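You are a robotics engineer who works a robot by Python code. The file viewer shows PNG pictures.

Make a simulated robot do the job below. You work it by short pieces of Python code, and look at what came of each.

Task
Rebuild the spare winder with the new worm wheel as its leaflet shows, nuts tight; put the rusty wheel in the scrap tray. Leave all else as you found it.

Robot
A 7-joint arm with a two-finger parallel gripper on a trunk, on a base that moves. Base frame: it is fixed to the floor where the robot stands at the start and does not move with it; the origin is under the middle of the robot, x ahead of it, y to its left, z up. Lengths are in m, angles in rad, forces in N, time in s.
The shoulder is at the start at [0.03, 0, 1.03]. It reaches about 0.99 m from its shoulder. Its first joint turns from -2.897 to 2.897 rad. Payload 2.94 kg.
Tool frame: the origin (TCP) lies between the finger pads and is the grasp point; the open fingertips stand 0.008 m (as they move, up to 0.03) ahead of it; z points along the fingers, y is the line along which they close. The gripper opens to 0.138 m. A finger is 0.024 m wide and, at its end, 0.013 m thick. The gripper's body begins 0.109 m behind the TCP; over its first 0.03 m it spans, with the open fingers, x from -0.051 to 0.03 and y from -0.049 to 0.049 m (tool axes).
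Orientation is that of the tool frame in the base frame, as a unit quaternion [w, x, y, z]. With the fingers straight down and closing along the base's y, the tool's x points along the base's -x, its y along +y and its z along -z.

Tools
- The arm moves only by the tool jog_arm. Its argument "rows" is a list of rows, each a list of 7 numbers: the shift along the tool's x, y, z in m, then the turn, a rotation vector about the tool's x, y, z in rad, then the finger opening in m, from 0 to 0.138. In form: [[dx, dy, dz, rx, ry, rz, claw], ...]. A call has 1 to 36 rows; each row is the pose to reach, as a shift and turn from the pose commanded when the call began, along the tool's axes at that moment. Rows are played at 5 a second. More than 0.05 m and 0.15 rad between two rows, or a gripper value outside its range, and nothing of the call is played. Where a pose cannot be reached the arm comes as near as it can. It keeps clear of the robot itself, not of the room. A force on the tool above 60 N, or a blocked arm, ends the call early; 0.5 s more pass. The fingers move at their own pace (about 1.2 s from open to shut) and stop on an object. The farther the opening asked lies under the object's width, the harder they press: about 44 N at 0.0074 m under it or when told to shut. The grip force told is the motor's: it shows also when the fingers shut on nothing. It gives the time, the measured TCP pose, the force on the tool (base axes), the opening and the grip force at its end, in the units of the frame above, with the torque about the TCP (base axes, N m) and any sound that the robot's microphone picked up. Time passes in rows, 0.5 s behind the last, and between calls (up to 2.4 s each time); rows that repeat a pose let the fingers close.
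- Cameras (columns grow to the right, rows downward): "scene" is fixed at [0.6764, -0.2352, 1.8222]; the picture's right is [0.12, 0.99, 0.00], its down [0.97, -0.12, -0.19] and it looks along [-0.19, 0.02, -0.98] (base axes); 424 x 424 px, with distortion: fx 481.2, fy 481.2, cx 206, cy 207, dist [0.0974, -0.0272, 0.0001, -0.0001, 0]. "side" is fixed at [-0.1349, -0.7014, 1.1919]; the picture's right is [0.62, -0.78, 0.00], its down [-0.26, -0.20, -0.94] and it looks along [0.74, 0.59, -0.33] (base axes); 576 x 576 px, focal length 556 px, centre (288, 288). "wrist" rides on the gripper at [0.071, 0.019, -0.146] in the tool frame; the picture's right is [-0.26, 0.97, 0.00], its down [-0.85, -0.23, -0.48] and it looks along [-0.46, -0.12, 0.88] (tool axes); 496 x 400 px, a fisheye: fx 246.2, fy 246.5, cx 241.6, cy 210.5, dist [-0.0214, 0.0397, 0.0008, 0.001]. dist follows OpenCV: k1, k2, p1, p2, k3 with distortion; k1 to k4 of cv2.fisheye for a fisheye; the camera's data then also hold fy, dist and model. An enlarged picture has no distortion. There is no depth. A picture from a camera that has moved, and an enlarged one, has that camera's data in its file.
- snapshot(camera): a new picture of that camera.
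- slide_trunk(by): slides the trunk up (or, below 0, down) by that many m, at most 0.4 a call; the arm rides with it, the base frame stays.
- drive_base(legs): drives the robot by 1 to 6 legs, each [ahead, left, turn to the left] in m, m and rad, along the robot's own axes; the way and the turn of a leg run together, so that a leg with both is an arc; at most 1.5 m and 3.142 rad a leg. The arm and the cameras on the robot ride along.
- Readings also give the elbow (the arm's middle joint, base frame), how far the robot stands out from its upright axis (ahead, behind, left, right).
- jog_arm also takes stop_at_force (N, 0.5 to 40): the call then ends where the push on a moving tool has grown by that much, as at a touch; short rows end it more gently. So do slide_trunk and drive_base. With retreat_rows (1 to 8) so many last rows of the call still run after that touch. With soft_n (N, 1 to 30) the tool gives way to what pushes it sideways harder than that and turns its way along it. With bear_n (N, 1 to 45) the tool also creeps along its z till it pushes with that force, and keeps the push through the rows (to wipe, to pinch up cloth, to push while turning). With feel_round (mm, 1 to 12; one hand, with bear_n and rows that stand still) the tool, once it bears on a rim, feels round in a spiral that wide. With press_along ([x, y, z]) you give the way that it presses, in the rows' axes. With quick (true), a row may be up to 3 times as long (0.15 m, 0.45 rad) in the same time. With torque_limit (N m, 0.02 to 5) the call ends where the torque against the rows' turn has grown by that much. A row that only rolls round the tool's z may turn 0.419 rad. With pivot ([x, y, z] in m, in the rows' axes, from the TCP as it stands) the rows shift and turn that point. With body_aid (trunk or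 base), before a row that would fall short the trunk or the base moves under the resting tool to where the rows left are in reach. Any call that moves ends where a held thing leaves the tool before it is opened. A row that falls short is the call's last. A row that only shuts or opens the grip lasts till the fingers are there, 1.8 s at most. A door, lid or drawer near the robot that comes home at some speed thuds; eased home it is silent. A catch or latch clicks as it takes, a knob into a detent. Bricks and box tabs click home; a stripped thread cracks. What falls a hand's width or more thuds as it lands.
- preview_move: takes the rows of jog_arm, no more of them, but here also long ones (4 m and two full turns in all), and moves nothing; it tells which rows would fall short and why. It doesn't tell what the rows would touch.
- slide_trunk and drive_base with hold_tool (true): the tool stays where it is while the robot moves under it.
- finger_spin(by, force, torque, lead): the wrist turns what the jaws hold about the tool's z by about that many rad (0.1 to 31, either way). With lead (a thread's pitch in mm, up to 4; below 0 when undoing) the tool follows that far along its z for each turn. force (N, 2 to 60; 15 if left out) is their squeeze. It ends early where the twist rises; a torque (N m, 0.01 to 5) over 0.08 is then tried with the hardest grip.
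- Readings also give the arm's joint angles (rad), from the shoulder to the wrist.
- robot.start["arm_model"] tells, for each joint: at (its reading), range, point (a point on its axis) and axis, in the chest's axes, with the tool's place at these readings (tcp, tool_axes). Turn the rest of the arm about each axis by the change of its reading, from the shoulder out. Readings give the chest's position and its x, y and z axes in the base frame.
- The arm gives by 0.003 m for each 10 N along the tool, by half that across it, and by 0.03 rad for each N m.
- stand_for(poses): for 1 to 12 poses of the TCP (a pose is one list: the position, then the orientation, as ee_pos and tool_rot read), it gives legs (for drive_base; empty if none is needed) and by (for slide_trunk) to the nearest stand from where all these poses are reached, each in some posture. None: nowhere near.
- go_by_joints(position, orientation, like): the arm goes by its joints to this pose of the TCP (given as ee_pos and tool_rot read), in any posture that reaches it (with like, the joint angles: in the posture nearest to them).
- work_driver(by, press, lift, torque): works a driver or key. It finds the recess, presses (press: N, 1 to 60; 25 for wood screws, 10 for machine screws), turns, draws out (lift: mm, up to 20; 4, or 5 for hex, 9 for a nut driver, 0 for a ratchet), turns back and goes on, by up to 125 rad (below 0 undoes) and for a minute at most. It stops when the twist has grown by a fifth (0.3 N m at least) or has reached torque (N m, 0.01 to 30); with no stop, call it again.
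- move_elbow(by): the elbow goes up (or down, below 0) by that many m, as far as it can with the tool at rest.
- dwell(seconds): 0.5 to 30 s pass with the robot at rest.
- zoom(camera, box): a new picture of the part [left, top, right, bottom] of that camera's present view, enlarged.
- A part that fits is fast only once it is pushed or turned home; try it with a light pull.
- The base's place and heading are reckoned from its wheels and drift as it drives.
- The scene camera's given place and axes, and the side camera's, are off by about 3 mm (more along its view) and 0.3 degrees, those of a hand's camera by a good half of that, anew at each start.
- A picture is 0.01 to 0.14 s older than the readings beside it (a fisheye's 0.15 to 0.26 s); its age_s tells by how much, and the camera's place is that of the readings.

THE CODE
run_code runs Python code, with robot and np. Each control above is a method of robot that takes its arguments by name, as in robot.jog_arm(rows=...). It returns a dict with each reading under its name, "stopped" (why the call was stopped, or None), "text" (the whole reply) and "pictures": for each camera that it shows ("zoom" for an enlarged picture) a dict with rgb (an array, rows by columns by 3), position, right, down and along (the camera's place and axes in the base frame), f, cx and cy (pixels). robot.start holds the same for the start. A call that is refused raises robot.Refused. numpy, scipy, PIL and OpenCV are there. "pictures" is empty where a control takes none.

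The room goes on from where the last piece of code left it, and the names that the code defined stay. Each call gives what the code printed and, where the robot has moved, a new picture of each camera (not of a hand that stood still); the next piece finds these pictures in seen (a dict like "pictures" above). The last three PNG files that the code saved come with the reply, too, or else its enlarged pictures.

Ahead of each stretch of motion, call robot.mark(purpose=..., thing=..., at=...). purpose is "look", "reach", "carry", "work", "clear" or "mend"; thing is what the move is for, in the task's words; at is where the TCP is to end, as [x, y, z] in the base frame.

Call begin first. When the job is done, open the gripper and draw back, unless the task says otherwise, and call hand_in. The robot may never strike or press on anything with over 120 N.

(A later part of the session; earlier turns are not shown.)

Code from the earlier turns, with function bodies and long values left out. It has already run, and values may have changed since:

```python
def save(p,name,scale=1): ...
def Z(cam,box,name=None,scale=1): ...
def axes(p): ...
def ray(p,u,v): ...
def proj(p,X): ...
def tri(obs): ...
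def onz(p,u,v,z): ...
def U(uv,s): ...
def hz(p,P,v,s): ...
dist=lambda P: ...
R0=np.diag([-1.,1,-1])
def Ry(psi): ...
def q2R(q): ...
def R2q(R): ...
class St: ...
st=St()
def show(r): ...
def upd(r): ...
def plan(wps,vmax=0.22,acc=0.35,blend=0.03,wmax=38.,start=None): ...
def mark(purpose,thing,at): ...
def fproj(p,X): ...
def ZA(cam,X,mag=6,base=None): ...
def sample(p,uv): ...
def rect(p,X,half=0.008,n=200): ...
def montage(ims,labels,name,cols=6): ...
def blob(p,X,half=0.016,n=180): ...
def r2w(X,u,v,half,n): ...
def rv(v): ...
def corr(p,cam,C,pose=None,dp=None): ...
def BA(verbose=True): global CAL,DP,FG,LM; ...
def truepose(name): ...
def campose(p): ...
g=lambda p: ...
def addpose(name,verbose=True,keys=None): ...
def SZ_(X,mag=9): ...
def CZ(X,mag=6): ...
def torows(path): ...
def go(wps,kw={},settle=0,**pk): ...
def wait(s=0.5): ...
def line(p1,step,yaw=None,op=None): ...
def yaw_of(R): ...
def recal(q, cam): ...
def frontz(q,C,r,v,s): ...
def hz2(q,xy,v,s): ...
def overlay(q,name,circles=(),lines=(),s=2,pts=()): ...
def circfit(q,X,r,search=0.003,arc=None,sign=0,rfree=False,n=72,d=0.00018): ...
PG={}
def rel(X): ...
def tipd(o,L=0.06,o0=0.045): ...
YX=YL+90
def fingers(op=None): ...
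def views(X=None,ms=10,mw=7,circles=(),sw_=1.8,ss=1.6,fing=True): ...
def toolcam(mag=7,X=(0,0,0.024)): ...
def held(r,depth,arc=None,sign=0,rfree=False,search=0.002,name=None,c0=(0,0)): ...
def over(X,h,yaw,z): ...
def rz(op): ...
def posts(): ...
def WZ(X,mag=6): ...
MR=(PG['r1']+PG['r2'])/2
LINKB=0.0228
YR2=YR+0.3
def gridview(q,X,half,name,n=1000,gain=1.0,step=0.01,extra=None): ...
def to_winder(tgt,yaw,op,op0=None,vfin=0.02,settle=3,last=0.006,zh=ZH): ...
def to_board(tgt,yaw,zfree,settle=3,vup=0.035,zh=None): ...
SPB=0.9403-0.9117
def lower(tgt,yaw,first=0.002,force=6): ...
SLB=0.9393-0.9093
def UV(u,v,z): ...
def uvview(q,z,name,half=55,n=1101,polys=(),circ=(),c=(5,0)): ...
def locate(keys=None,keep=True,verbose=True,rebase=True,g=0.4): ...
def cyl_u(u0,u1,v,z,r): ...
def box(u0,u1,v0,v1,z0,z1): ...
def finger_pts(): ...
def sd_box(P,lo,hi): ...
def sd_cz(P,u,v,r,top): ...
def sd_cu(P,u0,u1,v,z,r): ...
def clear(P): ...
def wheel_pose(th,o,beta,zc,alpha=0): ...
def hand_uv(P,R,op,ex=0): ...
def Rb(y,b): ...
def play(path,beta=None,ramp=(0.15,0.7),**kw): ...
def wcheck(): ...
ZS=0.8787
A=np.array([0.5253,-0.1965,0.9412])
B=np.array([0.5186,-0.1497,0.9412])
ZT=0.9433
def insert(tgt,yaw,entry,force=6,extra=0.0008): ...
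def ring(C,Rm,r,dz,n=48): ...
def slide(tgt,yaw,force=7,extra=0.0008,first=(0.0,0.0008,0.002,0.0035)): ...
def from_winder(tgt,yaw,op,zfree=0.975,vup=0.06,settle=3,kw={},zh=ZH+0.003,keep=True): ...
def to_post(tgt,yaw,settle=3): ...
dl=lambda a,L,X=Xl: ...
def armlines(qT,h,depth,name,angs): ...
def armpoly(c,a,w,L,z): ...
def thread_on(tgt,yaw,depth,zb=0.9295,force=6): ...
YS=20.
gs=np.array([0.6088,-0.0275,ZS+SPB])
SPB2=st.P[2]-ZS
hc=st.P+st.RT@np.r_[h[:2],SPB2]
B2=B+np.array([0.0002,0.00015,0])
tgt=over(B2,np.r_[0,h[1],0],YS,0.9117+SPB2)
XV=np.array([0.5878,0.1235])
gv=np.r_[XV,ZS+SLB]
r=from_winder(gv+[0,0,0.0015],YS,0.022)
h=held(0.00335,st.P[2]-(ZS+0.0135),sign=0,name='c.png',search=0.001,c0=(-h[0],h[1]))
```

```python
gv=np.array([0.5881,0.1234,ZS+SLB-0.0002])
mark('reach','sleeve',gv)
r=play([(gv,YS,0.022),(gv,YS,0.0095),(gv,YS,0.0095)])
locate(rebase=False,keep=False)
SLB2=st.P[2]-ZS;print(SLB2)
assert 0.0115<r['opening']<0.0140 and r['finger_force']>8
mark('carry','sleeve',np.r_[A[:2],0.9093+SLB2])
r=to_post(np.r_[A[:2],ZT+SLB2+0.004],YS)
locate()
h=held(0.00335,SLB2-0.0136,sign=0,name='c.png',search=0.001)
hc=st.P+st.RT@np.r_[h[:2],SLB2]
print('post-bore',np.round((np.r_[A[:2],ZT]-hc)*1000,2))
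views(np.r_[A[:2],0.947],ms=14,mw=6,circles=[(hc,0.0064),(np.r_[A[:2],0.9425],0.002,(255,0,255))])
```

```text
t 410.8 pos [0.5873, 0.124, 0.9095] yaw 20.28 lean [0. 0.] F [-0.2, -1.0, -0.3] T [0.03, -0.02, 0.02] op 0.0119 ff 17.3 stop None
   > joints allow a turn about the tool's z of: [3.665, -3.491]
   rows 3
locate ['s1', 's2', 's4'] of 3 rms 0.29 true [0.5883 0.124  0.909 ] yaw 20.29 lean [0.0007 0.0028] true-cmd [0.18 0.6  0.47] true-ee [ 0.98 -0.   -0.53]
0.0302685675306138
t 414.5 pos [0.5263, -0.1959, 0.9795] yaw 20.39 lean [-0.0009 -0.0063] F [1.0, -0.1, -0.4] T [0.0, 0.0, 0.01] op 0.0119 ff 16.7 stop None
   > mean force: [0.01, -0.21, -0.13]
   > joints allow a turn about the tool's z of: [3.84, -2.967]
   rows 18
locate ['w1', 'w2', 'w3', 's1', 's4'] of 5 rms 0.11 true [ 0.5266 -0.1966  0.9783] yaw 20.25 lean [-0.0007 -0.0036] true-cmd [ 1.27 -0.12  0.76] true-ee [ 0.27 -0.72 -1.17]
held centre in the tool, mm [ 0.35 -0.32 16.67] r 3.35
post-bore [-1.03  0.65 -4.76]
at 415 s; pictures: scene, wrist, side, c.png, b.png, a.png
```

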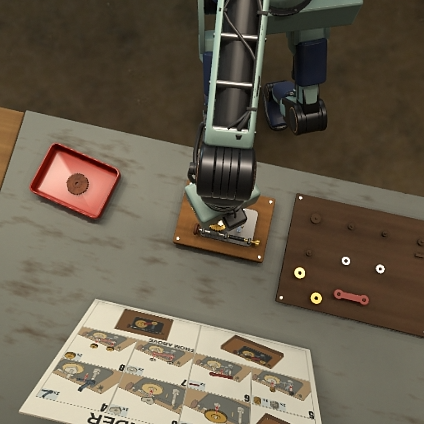

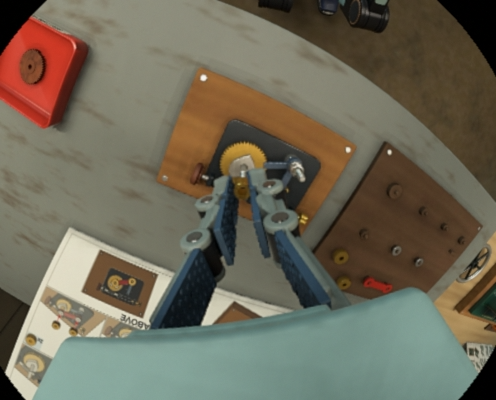

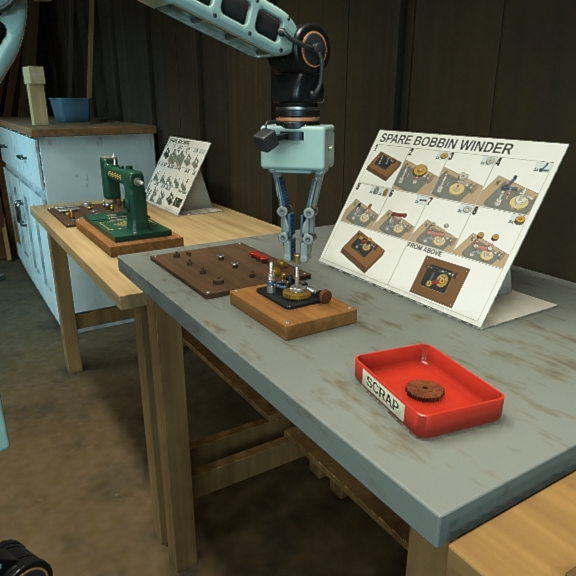

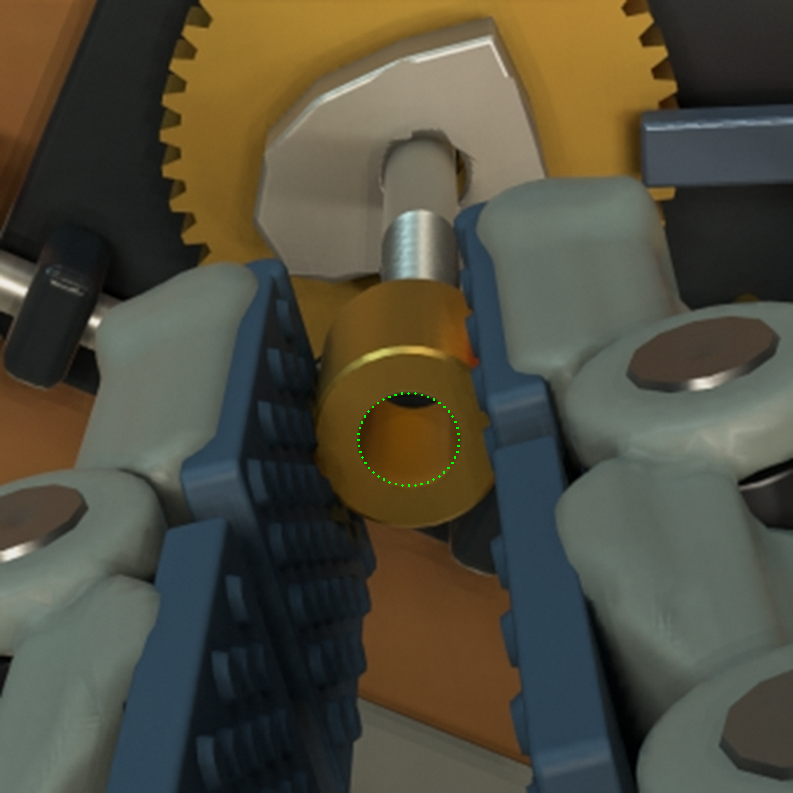

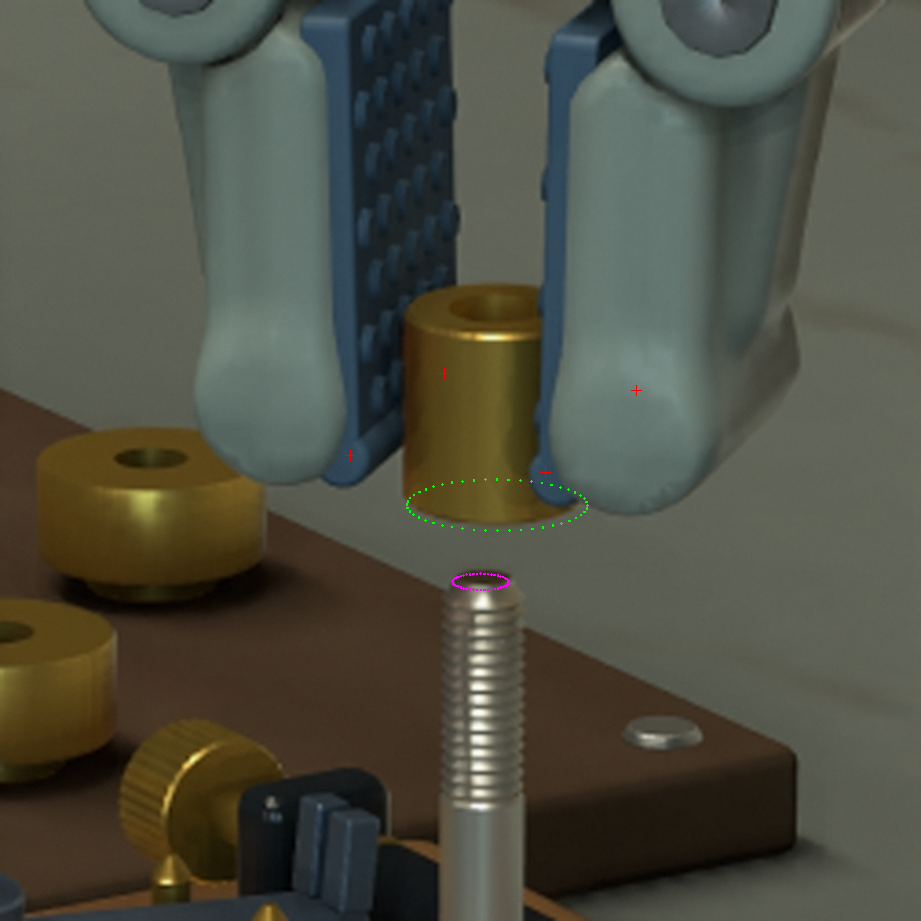

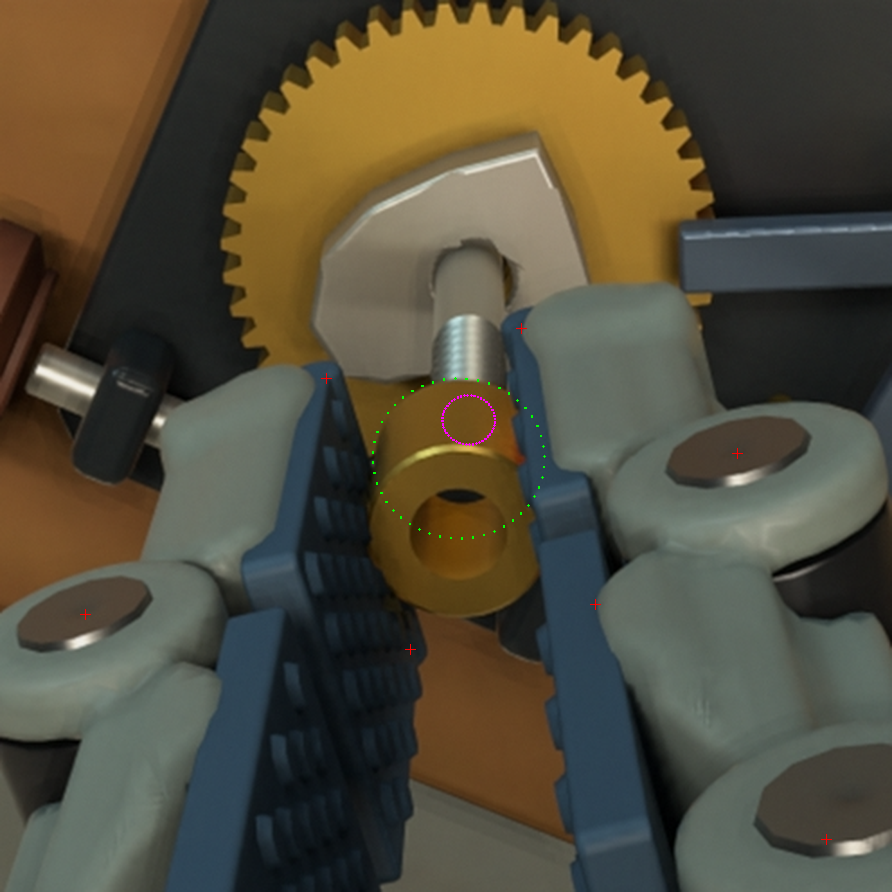

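```python
SLB2=0.0299;hv=np.array([0.00055,-0.00025,0])
tgt=over(A,hv,YS,0.9093+SLB2)
mark('carry','sleeve',tgt)
r=thread_on(tgt,YS,SLB2,zb=0.9285)
locate(rebase=False,keep=False)
print('tgt-true',np.round((tgt-st.P)*1000,2),r.get('mean force'))
qT=toolcam(12,X=(0,0,0.016))
cb,_,s1=circfit(qT,[-hv[0],hv[1],-(SLB2-0.0135)],0.00335,0.0008,sign=0)
ct,rt,s2=circfit(qT,[cb[0],cb[1],-(st.P[2]-0.9427)],0.002,0.0012,sign=0,rfree=True)
print(cb,ct,rt,s1,s2,'post-bore (base)',np.round(st.RT@R0@(ct-cb)*1000,2))
overlay(qT,'a.png',[(cb,0.00335),(ct,rt)],s=2)
```

```text
t 417.1 pos [0.5249, -0.196, 0.9598] yaw 20.39 lean [-0.0009 -0.0063] F [0.5, -0.2, -1.3] T [-0.02, -0.01, 0.0] op 0.0119 ff 16.6 stop None
   > mean force: [0.21, -0.26, 0.17]
   > joints allow a turn about the tool's z of: [3.84, -2.967]
   rows 12
locate ['w1', 'w2', 'w3', 's1'] of 4 rms 0.17 true [ 0.5259 -0.196   0.9587] yaw 20.25 lean [-0.0018 -0.0034] true-cmd [0.15 0.13 0.33] true-ee [ 0.98  0.05 -1.07]
tgt-true [ -0.15  -0.13 -19.53] [0.21, -0.26, 0.17]
[-0.0005 -0.0003 -0.0164] [-0.0006 -0.0004 -0.016 ] 0.00215 6.242001536881046 7.587894924906105 post-bore (base) [-0.12 -0.07  0.37]
at 417 s; pictures: scene, wrist, side, a.png
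```

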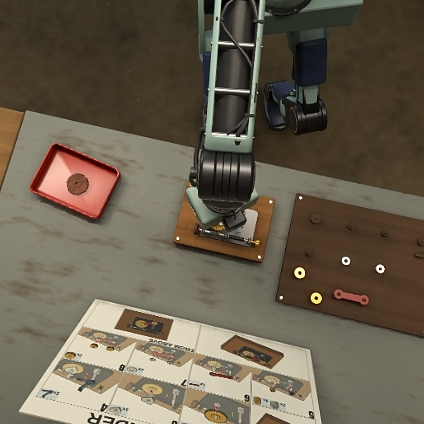

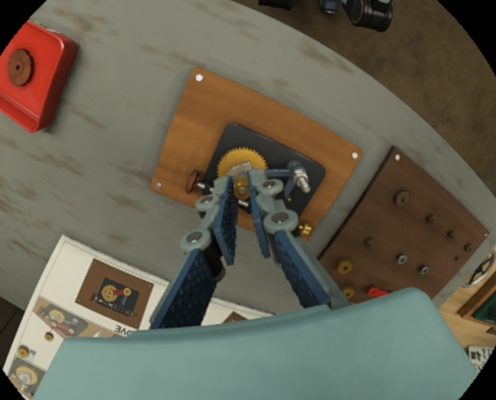

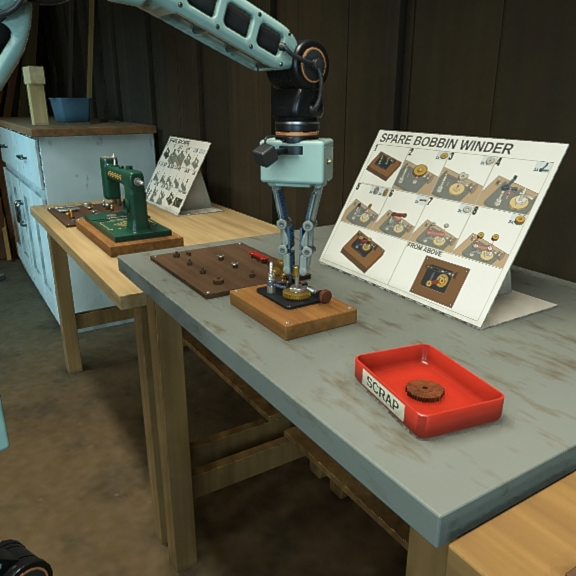

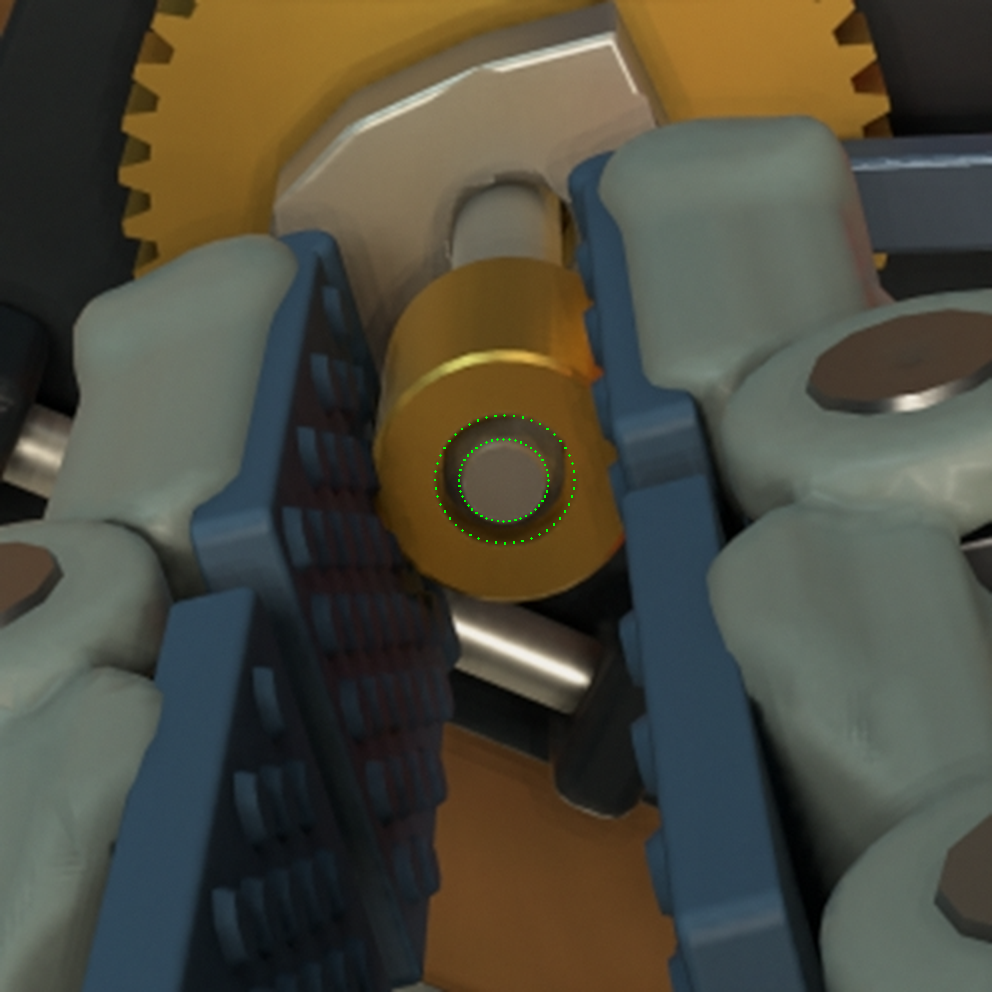

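```python
r=slide(tgt,YS,force=6,first=(0.0008,0.002,0.0035),extra=0.0006)
locate(rebase=False,keep=False)
print('tgt-true',np.round((tgt-st.P)*1000,2))
views(np.r_[A[:2],0.918],ms=10,mw=6)
zl=ZS+0.0038
HLK=[]
for k in('r1','r2'):
    X=np.r_[PG[k][:2],zl];q=CZ(X,10);c,r_,s_=circfit(q,X,0.008,0.002,sign=0,rfree=True);print(k,c,r_,s_);HLK.append(c)
q=CZ((HLK[0]+HLK[1])/2,8);overlay(q,'c.png',[(c,r_) for c in HLK],s=2)
d=HLK[1]-HLK[0];print((HLK[0]+HLK[1])/2,np.degrees(np.arctan2(d[1],d[0])),np.linalg.norm(d),YR2,MR,YX)
```

```text
t 419.3 pos [0.5258, -0.1953, 0.9389] yaw 20.39 lean [-0.0013 -0.0043] F [0.2, -0.7, 0.2] T [-0.01, 0.03, 0.02] op 0.0119 ff 17.4 stop None
   > joints allow a turn about the tool's z of: [4.363, -2.967]
   rows 10
locate ['w1', 'w2', 'w3', 's1'] of 4 rms 0.25 true [ 0.526  -0.196   0.9397] yaw 20.26 lean [-0.0002 -0.0027] true-cmd [0.23 0.04 1.11] true-ee [ 0.16 -0.73  0.81]
tgt-true [-0.23 -0.04 -0.51]
r1 [0.6919 0.0142 0.8825] 0.00875 6.6897796501922295
r2 [0.7077 0.059  0.8825] 0.008700000000000001 6.927957599891597
[0.6998 0.0366 0.8825] 70.69049576883614 0.04747922425768046 70.74959781430366 [0.7    0.0357 0.8833] 98.27309634694674
at 419 s; pictures: scene, wrist, side, b.png, a.png, c.png
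```

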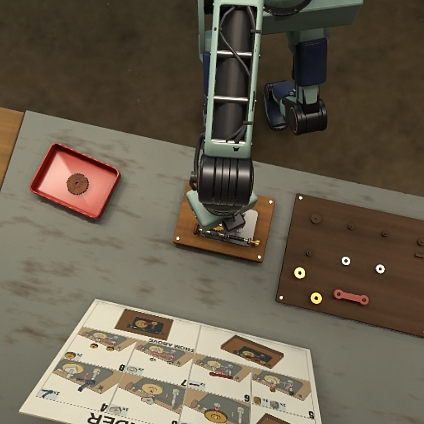

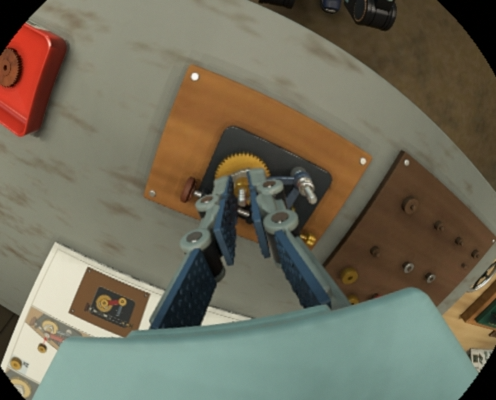

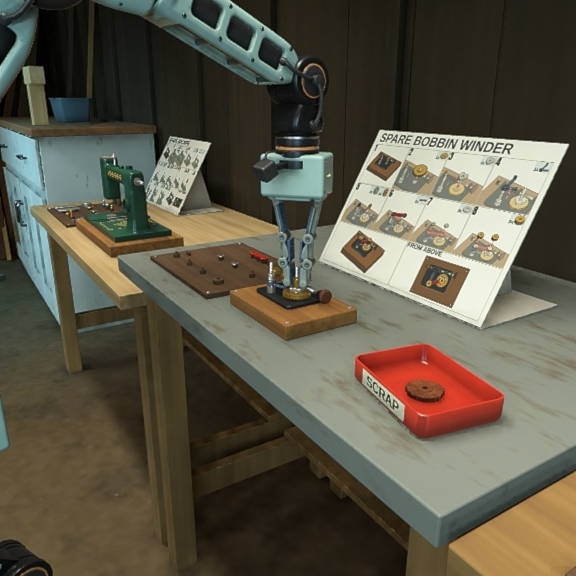

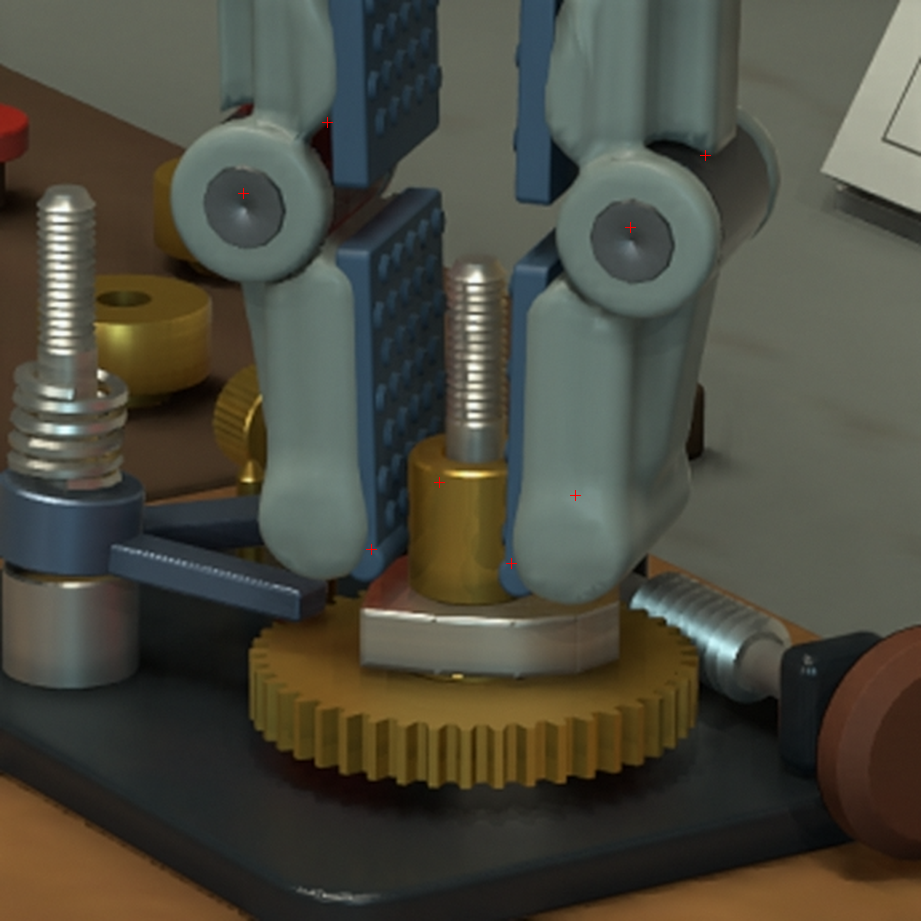

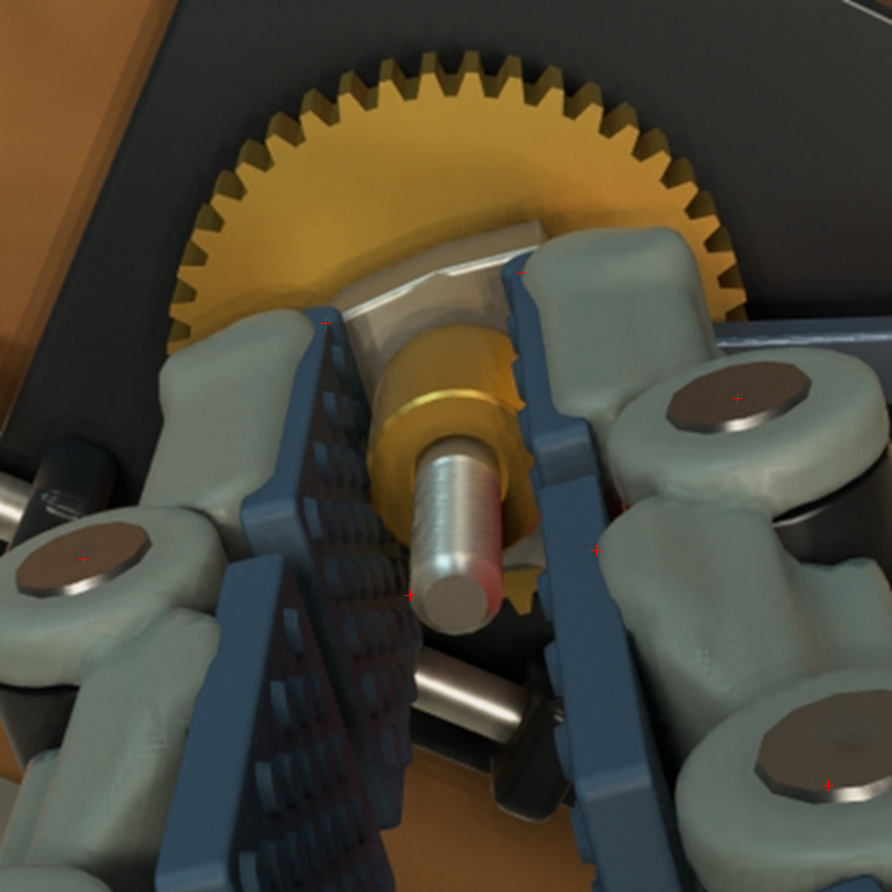

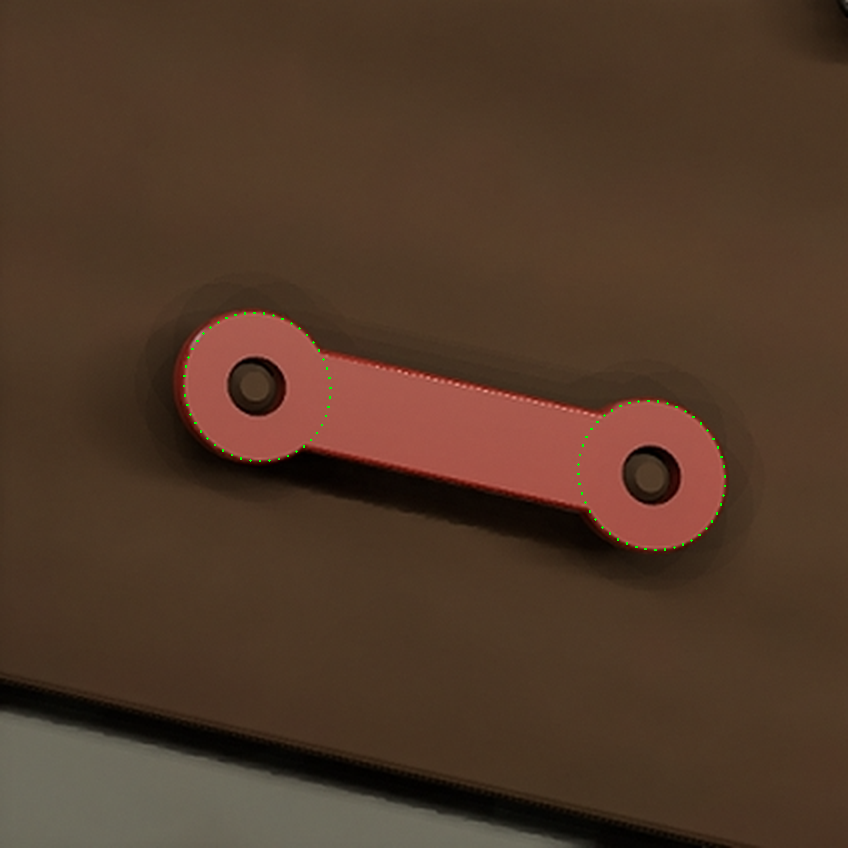

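```python
mark('clear','sleeve',st.cp+[0,0,0.04])
play([(st.cp+[0,0,0.0005],YS,0.0195)])
YK=70.7
gk=np.array([0.6998,0.0363,ZS+LINKB])
mark('reach','link',gk)
r=from_winder(gk+[0,0,0.0015],YK,0.0215)
locate()
def linkholes(depth,search=0.002,name='c.png',mag=4,c=(0,0)):
    q=toolcam(mag);out=[]
    for sx in(-1,1):
        c_,r_,s_=circfit(q,[sx*0.0237+c[0],c[1],-depth],0.00335,search,sign=0);out.append(c_);print('  hole',np.round(c_*1000,2),round(s_,1))
    overlay(q,name,[(c_,0.00335) for c_ in out],s=2)
    return [R0@c_ for c_ in out]
hh=linkholes(st.P[2]-0.8825)
print([st.P+st.RT@h for h in hh])
views(np.r_[gk[:2],0.882],ms=9,mw=4,circles=[(c,0.00875) for c in HLK])
```

```text
t 420.3 pos [0.5257, -0.1953, 0.9389] yaw 19.81 lean [-0.0013 -0.0043] F [-0.5, 0.1, -0.3] T [0.02, -0.01, 0.01] op 0.0194 ff 0.1 stop None
   > joints allow a turn about the tool's z of: [4.363, -2.967]
   rows 1
t 424.2 pos [0.6996, 0.0373, 0.903] yaw 70.72 lean [-0.0009 -0.0056] F [-0.5, 0.5, -1.0] T [-0.04, -0.04, 0.02] op 0.0217 ff 0.1 stop None
   > mean force: [0.13, 0.01, -0.15]
   > joints allow a turn about the tool's z of: [4.189, -2.094]
   rows 19
locate ['s2', 's3', 's4'] of 3 rms 0.12 true [0.6999 0.0366 0.9024] yaw 70.60 lean [-0.0023 -0.0044] true-cmd [ 0.1   0.32 -0.57] true-ee [ 0.3  -0.68 -0.57]
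  hole [-24.    -0.03 -19.93] 6.2
  hole [ 23.8   -0.07 -19.93] 6.8
[array([0.6919, 0.0139, 0.8826]), array([0.7078, 0.059 , 0.8824])]
at 424 s; pictures: scene, wrist, side, c.png, b.png, a.png
```

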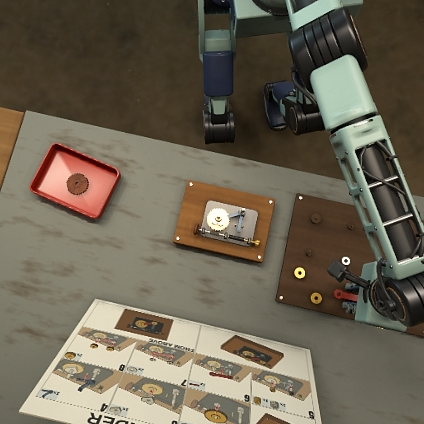

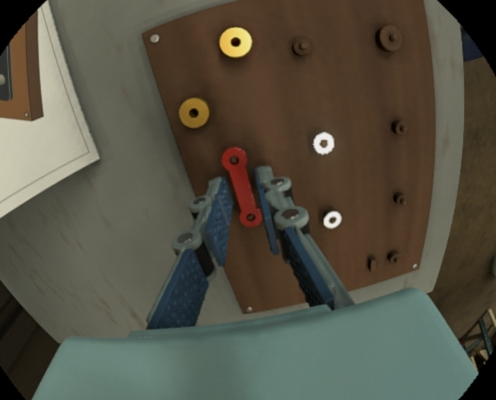

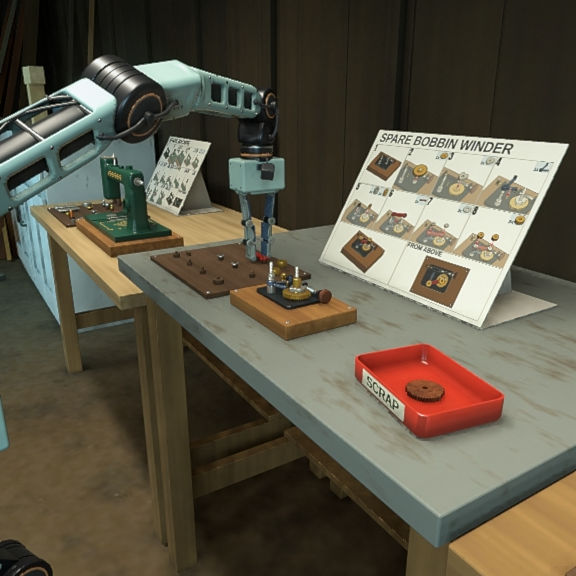

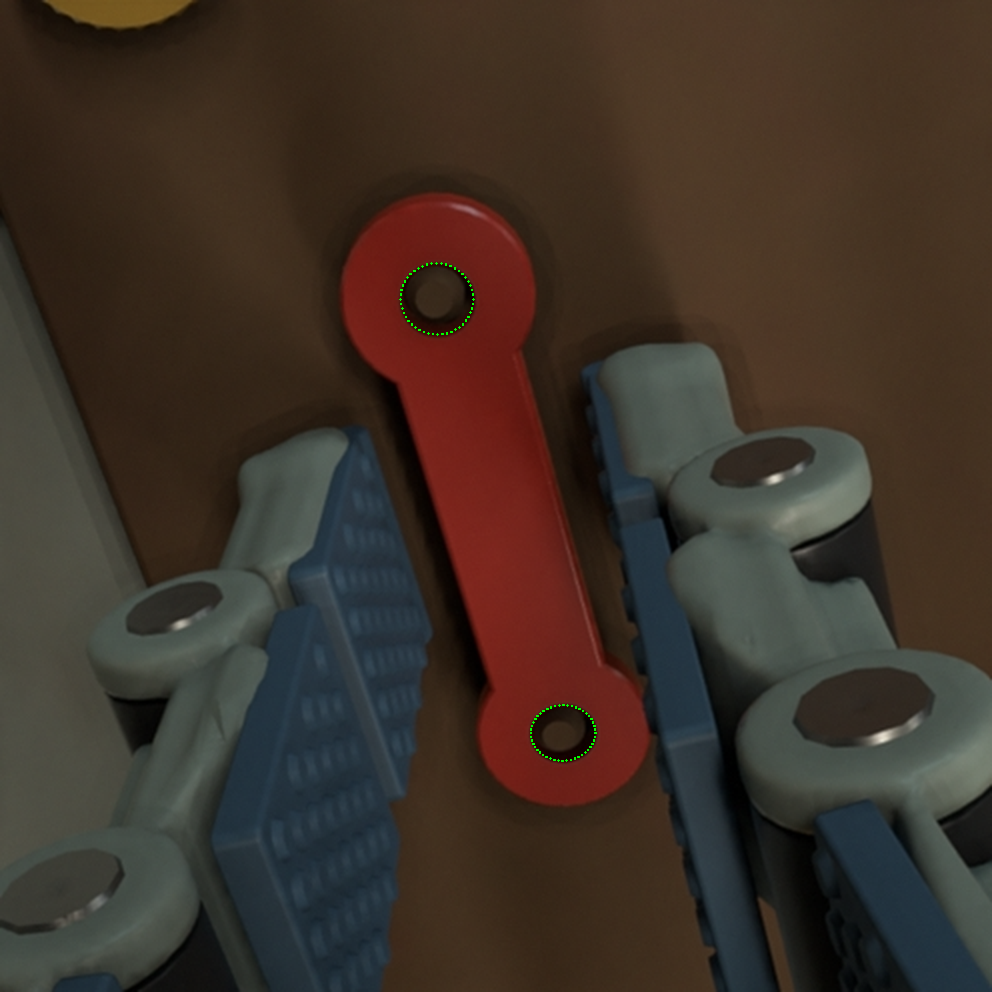

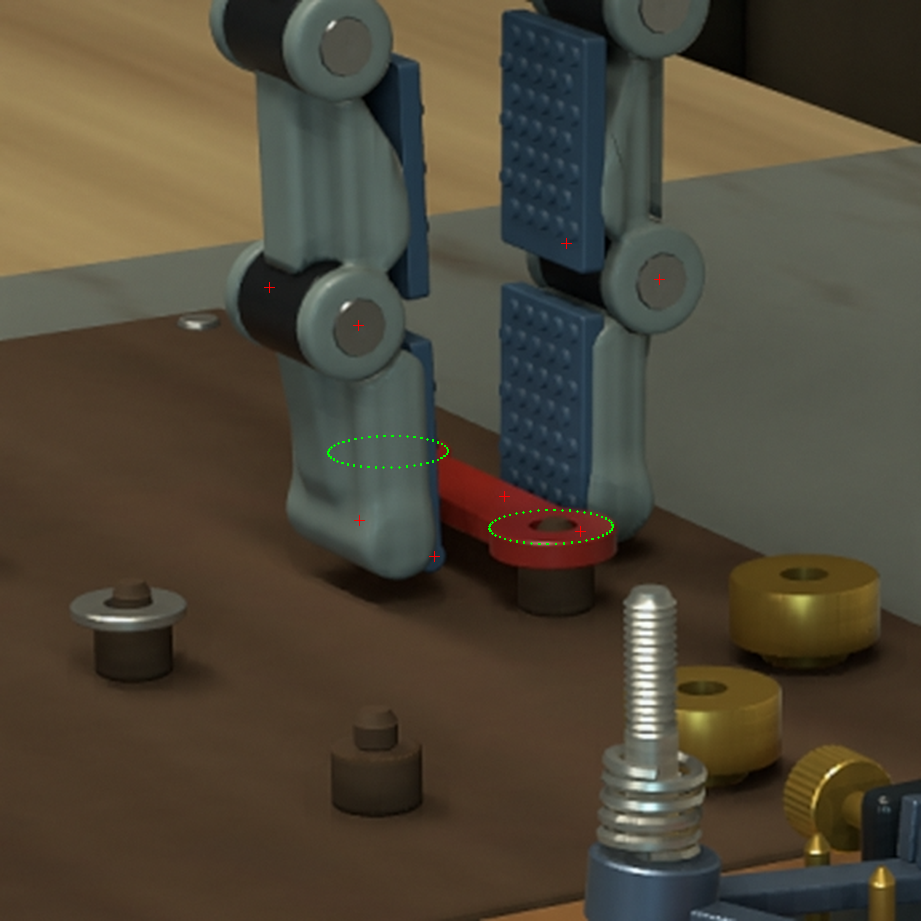

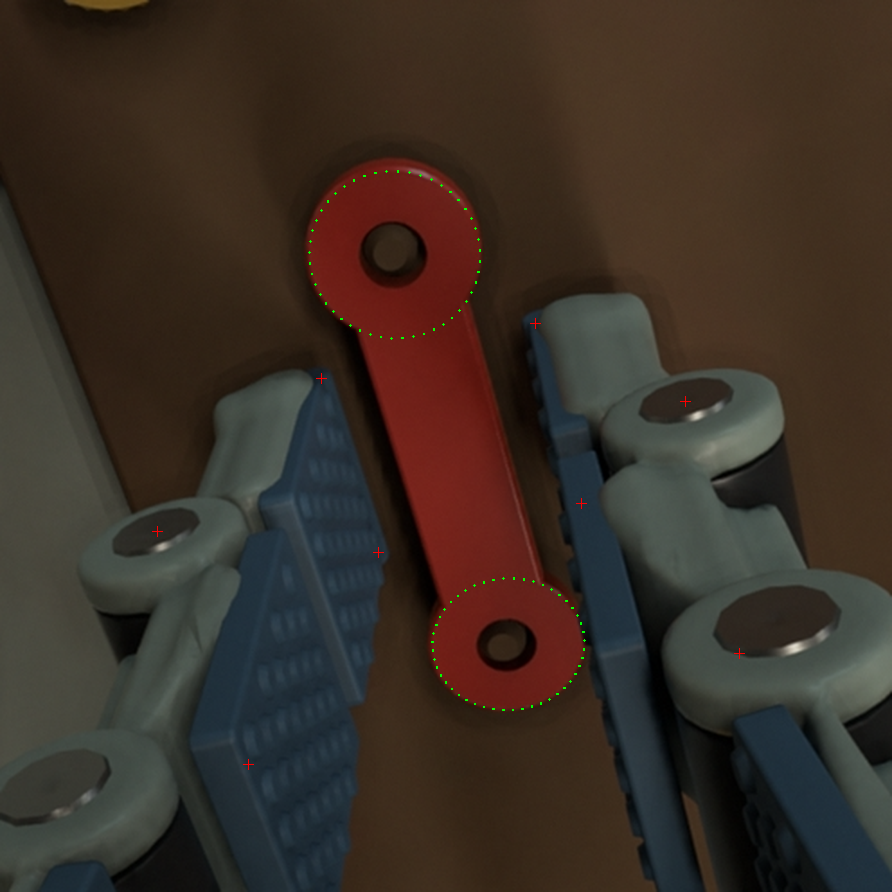

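```python
gk=np.array([0.6998,0.0365,ZS+LINKB])
mark('reach','link',gk)
r=play([(gk,YK,0.0215),(gk,YK,0.0055),(gk,YK,0.0055)])
locate(rebase=False,keep=False)
LK2=st.P[2]-ZS;print(LK2)
assert 0.0110<r['opening']<0.0135 and r['finger_force']>15
MM=(A+B2)/2;d=B2-A;YX2=np.degrees(np.arctan2(d[1],d[0]));print(YX2,np.linalg.norm(d[:2]))
mark('carry','link',np.r_[MM[:2],0.9230+LK2])
r=to_post(np.r_[MM[:2],ZT+LK2+0.004],YX2)
locate()
hh=linkholes(LK2-0.0038,search=0.001)
for h,P_ in zip(hh,(A,B2)): print('post-hole',np.round((np.r_[P_[:2],ZT]-(st.P+st.RT@np.r_[h[:2],LK2]))*1000,2))
views(np.r_[MM[:2],0.945],ms=9,mw=4,circles=[(st.P+st.RT@h,0.009) for h in hh]+[(np.r_[P_[:2],0.9426],0.002,(255,0,255)) for P_ in(A,B2)])
```

```text
t 425.6 pos [0.6992, 0.0368, 0.9023] yaw 70.62 lean [-0.0007  0.0044] F [-0.2, 0.3, -0.5] T [-0.01, 0.01, 0.02] op 0.0119 ff 26.1 stop None
   > joints allow a turn about the tool's z of: [4.189, -2.094]
   rows 3
locate ['s2', 's3', 's4'] of 3 rms 0.12 true [0.7    0.0365 0.9016] yaw 70.61 lean [-0.0011  0.0049] true-cmd [0.16 0.02 0.07] true-ee [ 0.76 -0.28 -0.73]
0.022867992702403583
97.88221823676022 0.04739781113089509
t 429.1 pos [0.523, -0.1735, 0.9705] yaw 97.87 lean [-0.0013 -0.0015] F [-0.6, 0.5, -0.6] T [0.02, 0.0, -0.02] op 0.0119 ff 25.8 stop None
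   > mean force: [-0.03, -0.08, -0.28]
   > joints allow a turn about the tool's z of: [5.236, -1.745]
   rows 17
locate ['w1', 'w3', 'w4', 's2'] of 4 rms 0.16 true [ 0.5226 -0.1736  0.9707] yaw 97.75 lean [-0.0049 -0.0003] true-cmd [ 0.54 -0.61  0.55] true-ee [-0.41 -0.14  0.22]
  hole [-24.02  -0.17 -19.07] 6.1
  hole [ 23.77  -0.38 -19.07] 5.2
post-hole [-0.58  0.92 -4.54]
post-hole [-0.85  0.49 -4.55]
at 429 s; pictures: scene, wrist, side, c.png, b.png, a.png
```

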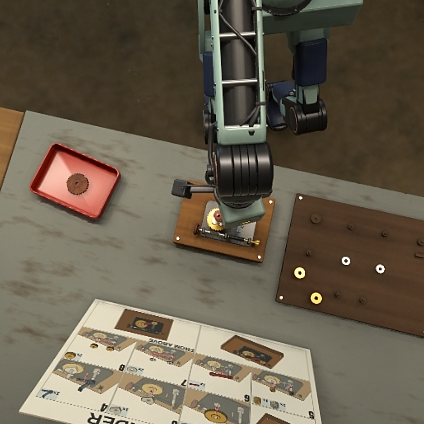

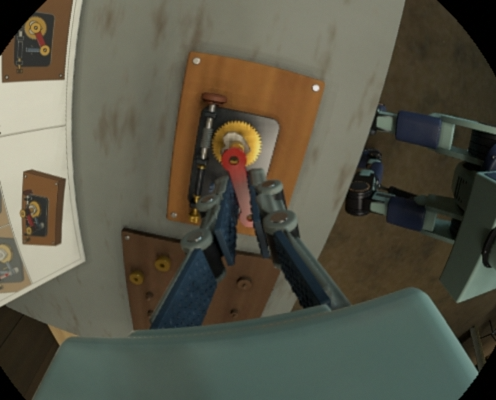

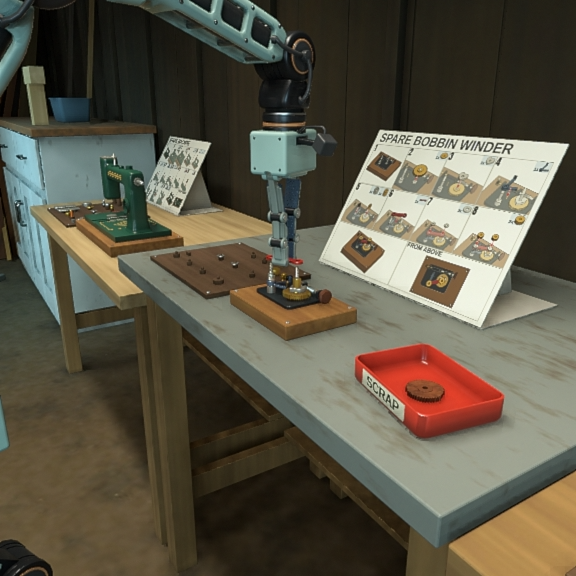

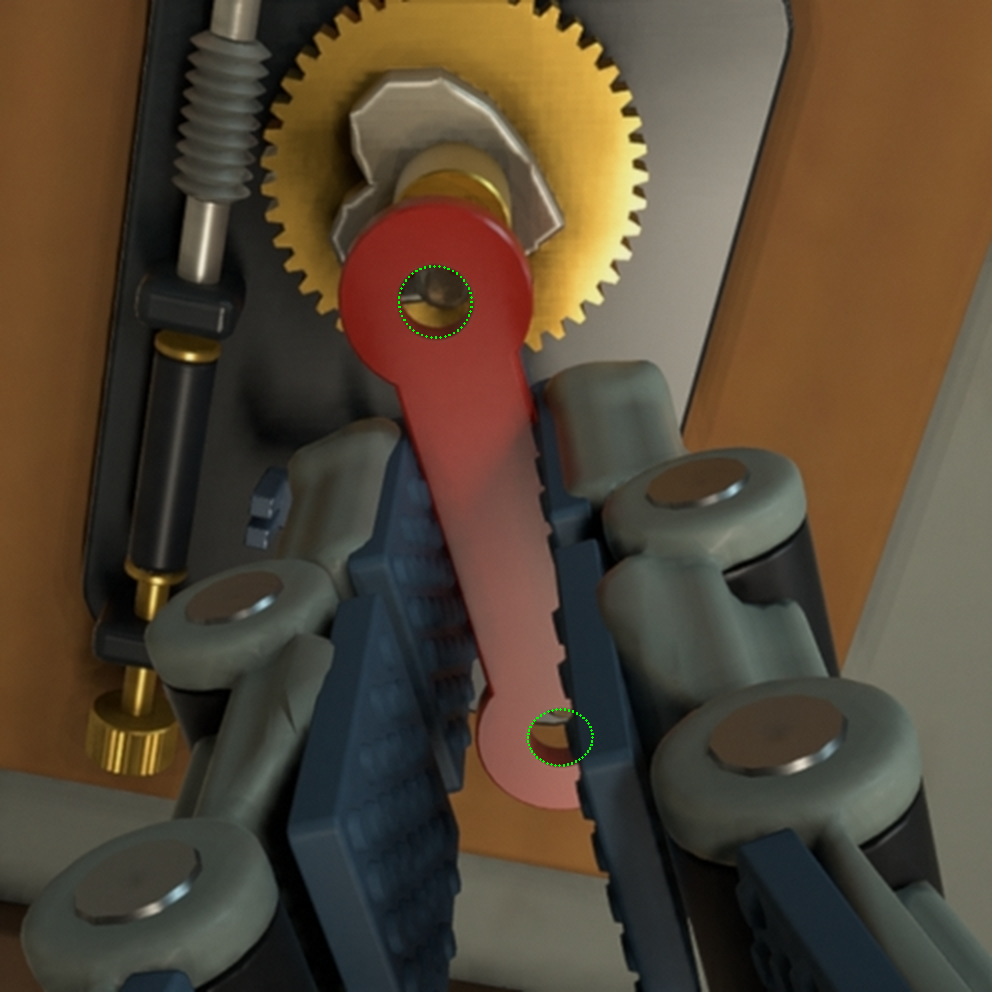

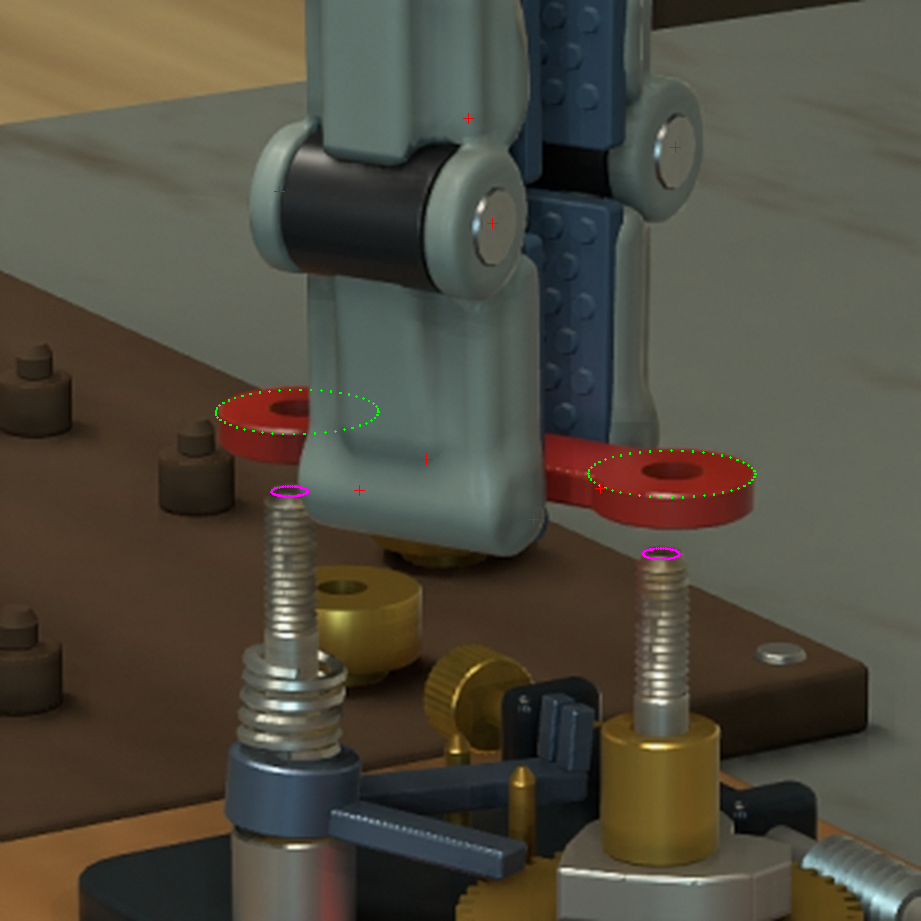

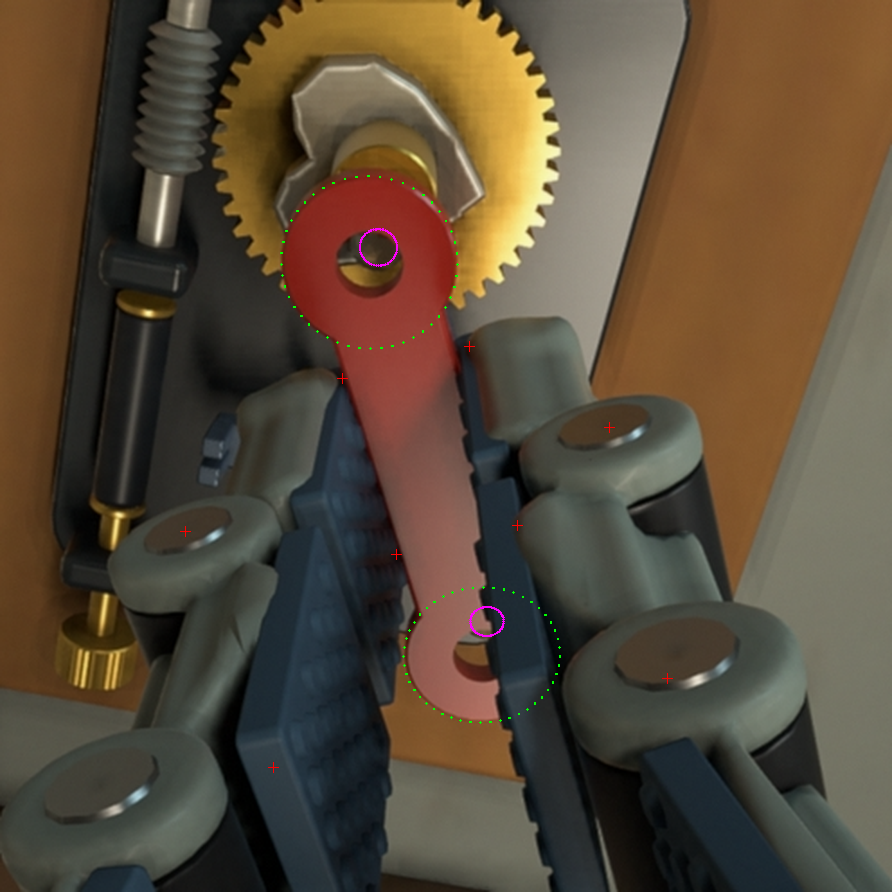

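```python
YX3=YX2+0.3
tgt=np.r_[st.P[:2]+[-0.00072,0.00088],0.9230+LK2-0.0003]
mark('carry','link',tgt)
r=thread_on(tgt,YX3,LK2-0.0003,zb=0.9292)
locate(rebase=False,keep=False)
print('tgt-true',np.round((tgt-st.P)*1000,2),r.get('mean force'))
for i,(sx,nm) in enumerate(((-1,'a.png'),(1,'b.png'))):
    qT=toolcam(12,X=(-sx*0.0237,0,0.018))
    cb,_,s1=circfit(qT,[sx*0.0237-0.0002,-0.0002,-(LK2-0.0042)],0.00335,0.0006,sign=0)
    ct,rt,s2=circfit(qT,[cb[0],cb[1],-(st.P[2]-0.9427)],0.0021,0.0012,sign=0,rfree=False)
    print(np.round(cb*1000,2),np.round(ct*1000,2),s1,s2,'post-bore (base)',np.round(st.RT@R0@((ct-cb)*[1,1,0])*1000,2))
    overlay(qT,nm,[(cb,0.00335),(ct,rt)],s=1.6)
q=SZ_(np.r_[MM[:2],0.93],9);overlay(q,'c.png',s=1.5)
```

```text
t 431.7 pos [0.5214, -0.1718, 0.9524] yaw 98.35 lean [-0.0028 -0.0002] F [0.4, -0.8, -0.6] T [0.0, 0.02, -0.01] op 0.0119 ff 26.0 stop None
   > mean force: [0.05, 0.19, -0.3]
   > joints allow a turn about the tool's z of: [5.236, -1.745]
   rows 12
locate ['w1', 'w3', 'w4', 's1', 's2'] of 5 rms 0.25 true [ 0.5213 -0.1723  0.9512] yaw 98.22 lean [-0.0046 -0.0007] true-cmd [-0.57  0.44 -0.54] true-ee [-0.1  -0.52 -1.17]
tgt-true [ 0.57 -0.44 -5.66] [0.05, 0.19, -0.3]
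[-24.23  -0.86 -18.67] [-24.43  -0.6   -8.53] 6.975314345395353 9.82356964252768 post-bore (base) [-0.23 -0.24  0.  ]
[ 24.05  -0.86 -18.67] [23.19 -0.8  -8.53] 5.312879633615622 13.38021189422304 post-bore (base) [ 0.06 -0.86  0.  ]
at 432 s; pictures: scene, wrist, side, a.png, b.png, c.png
```

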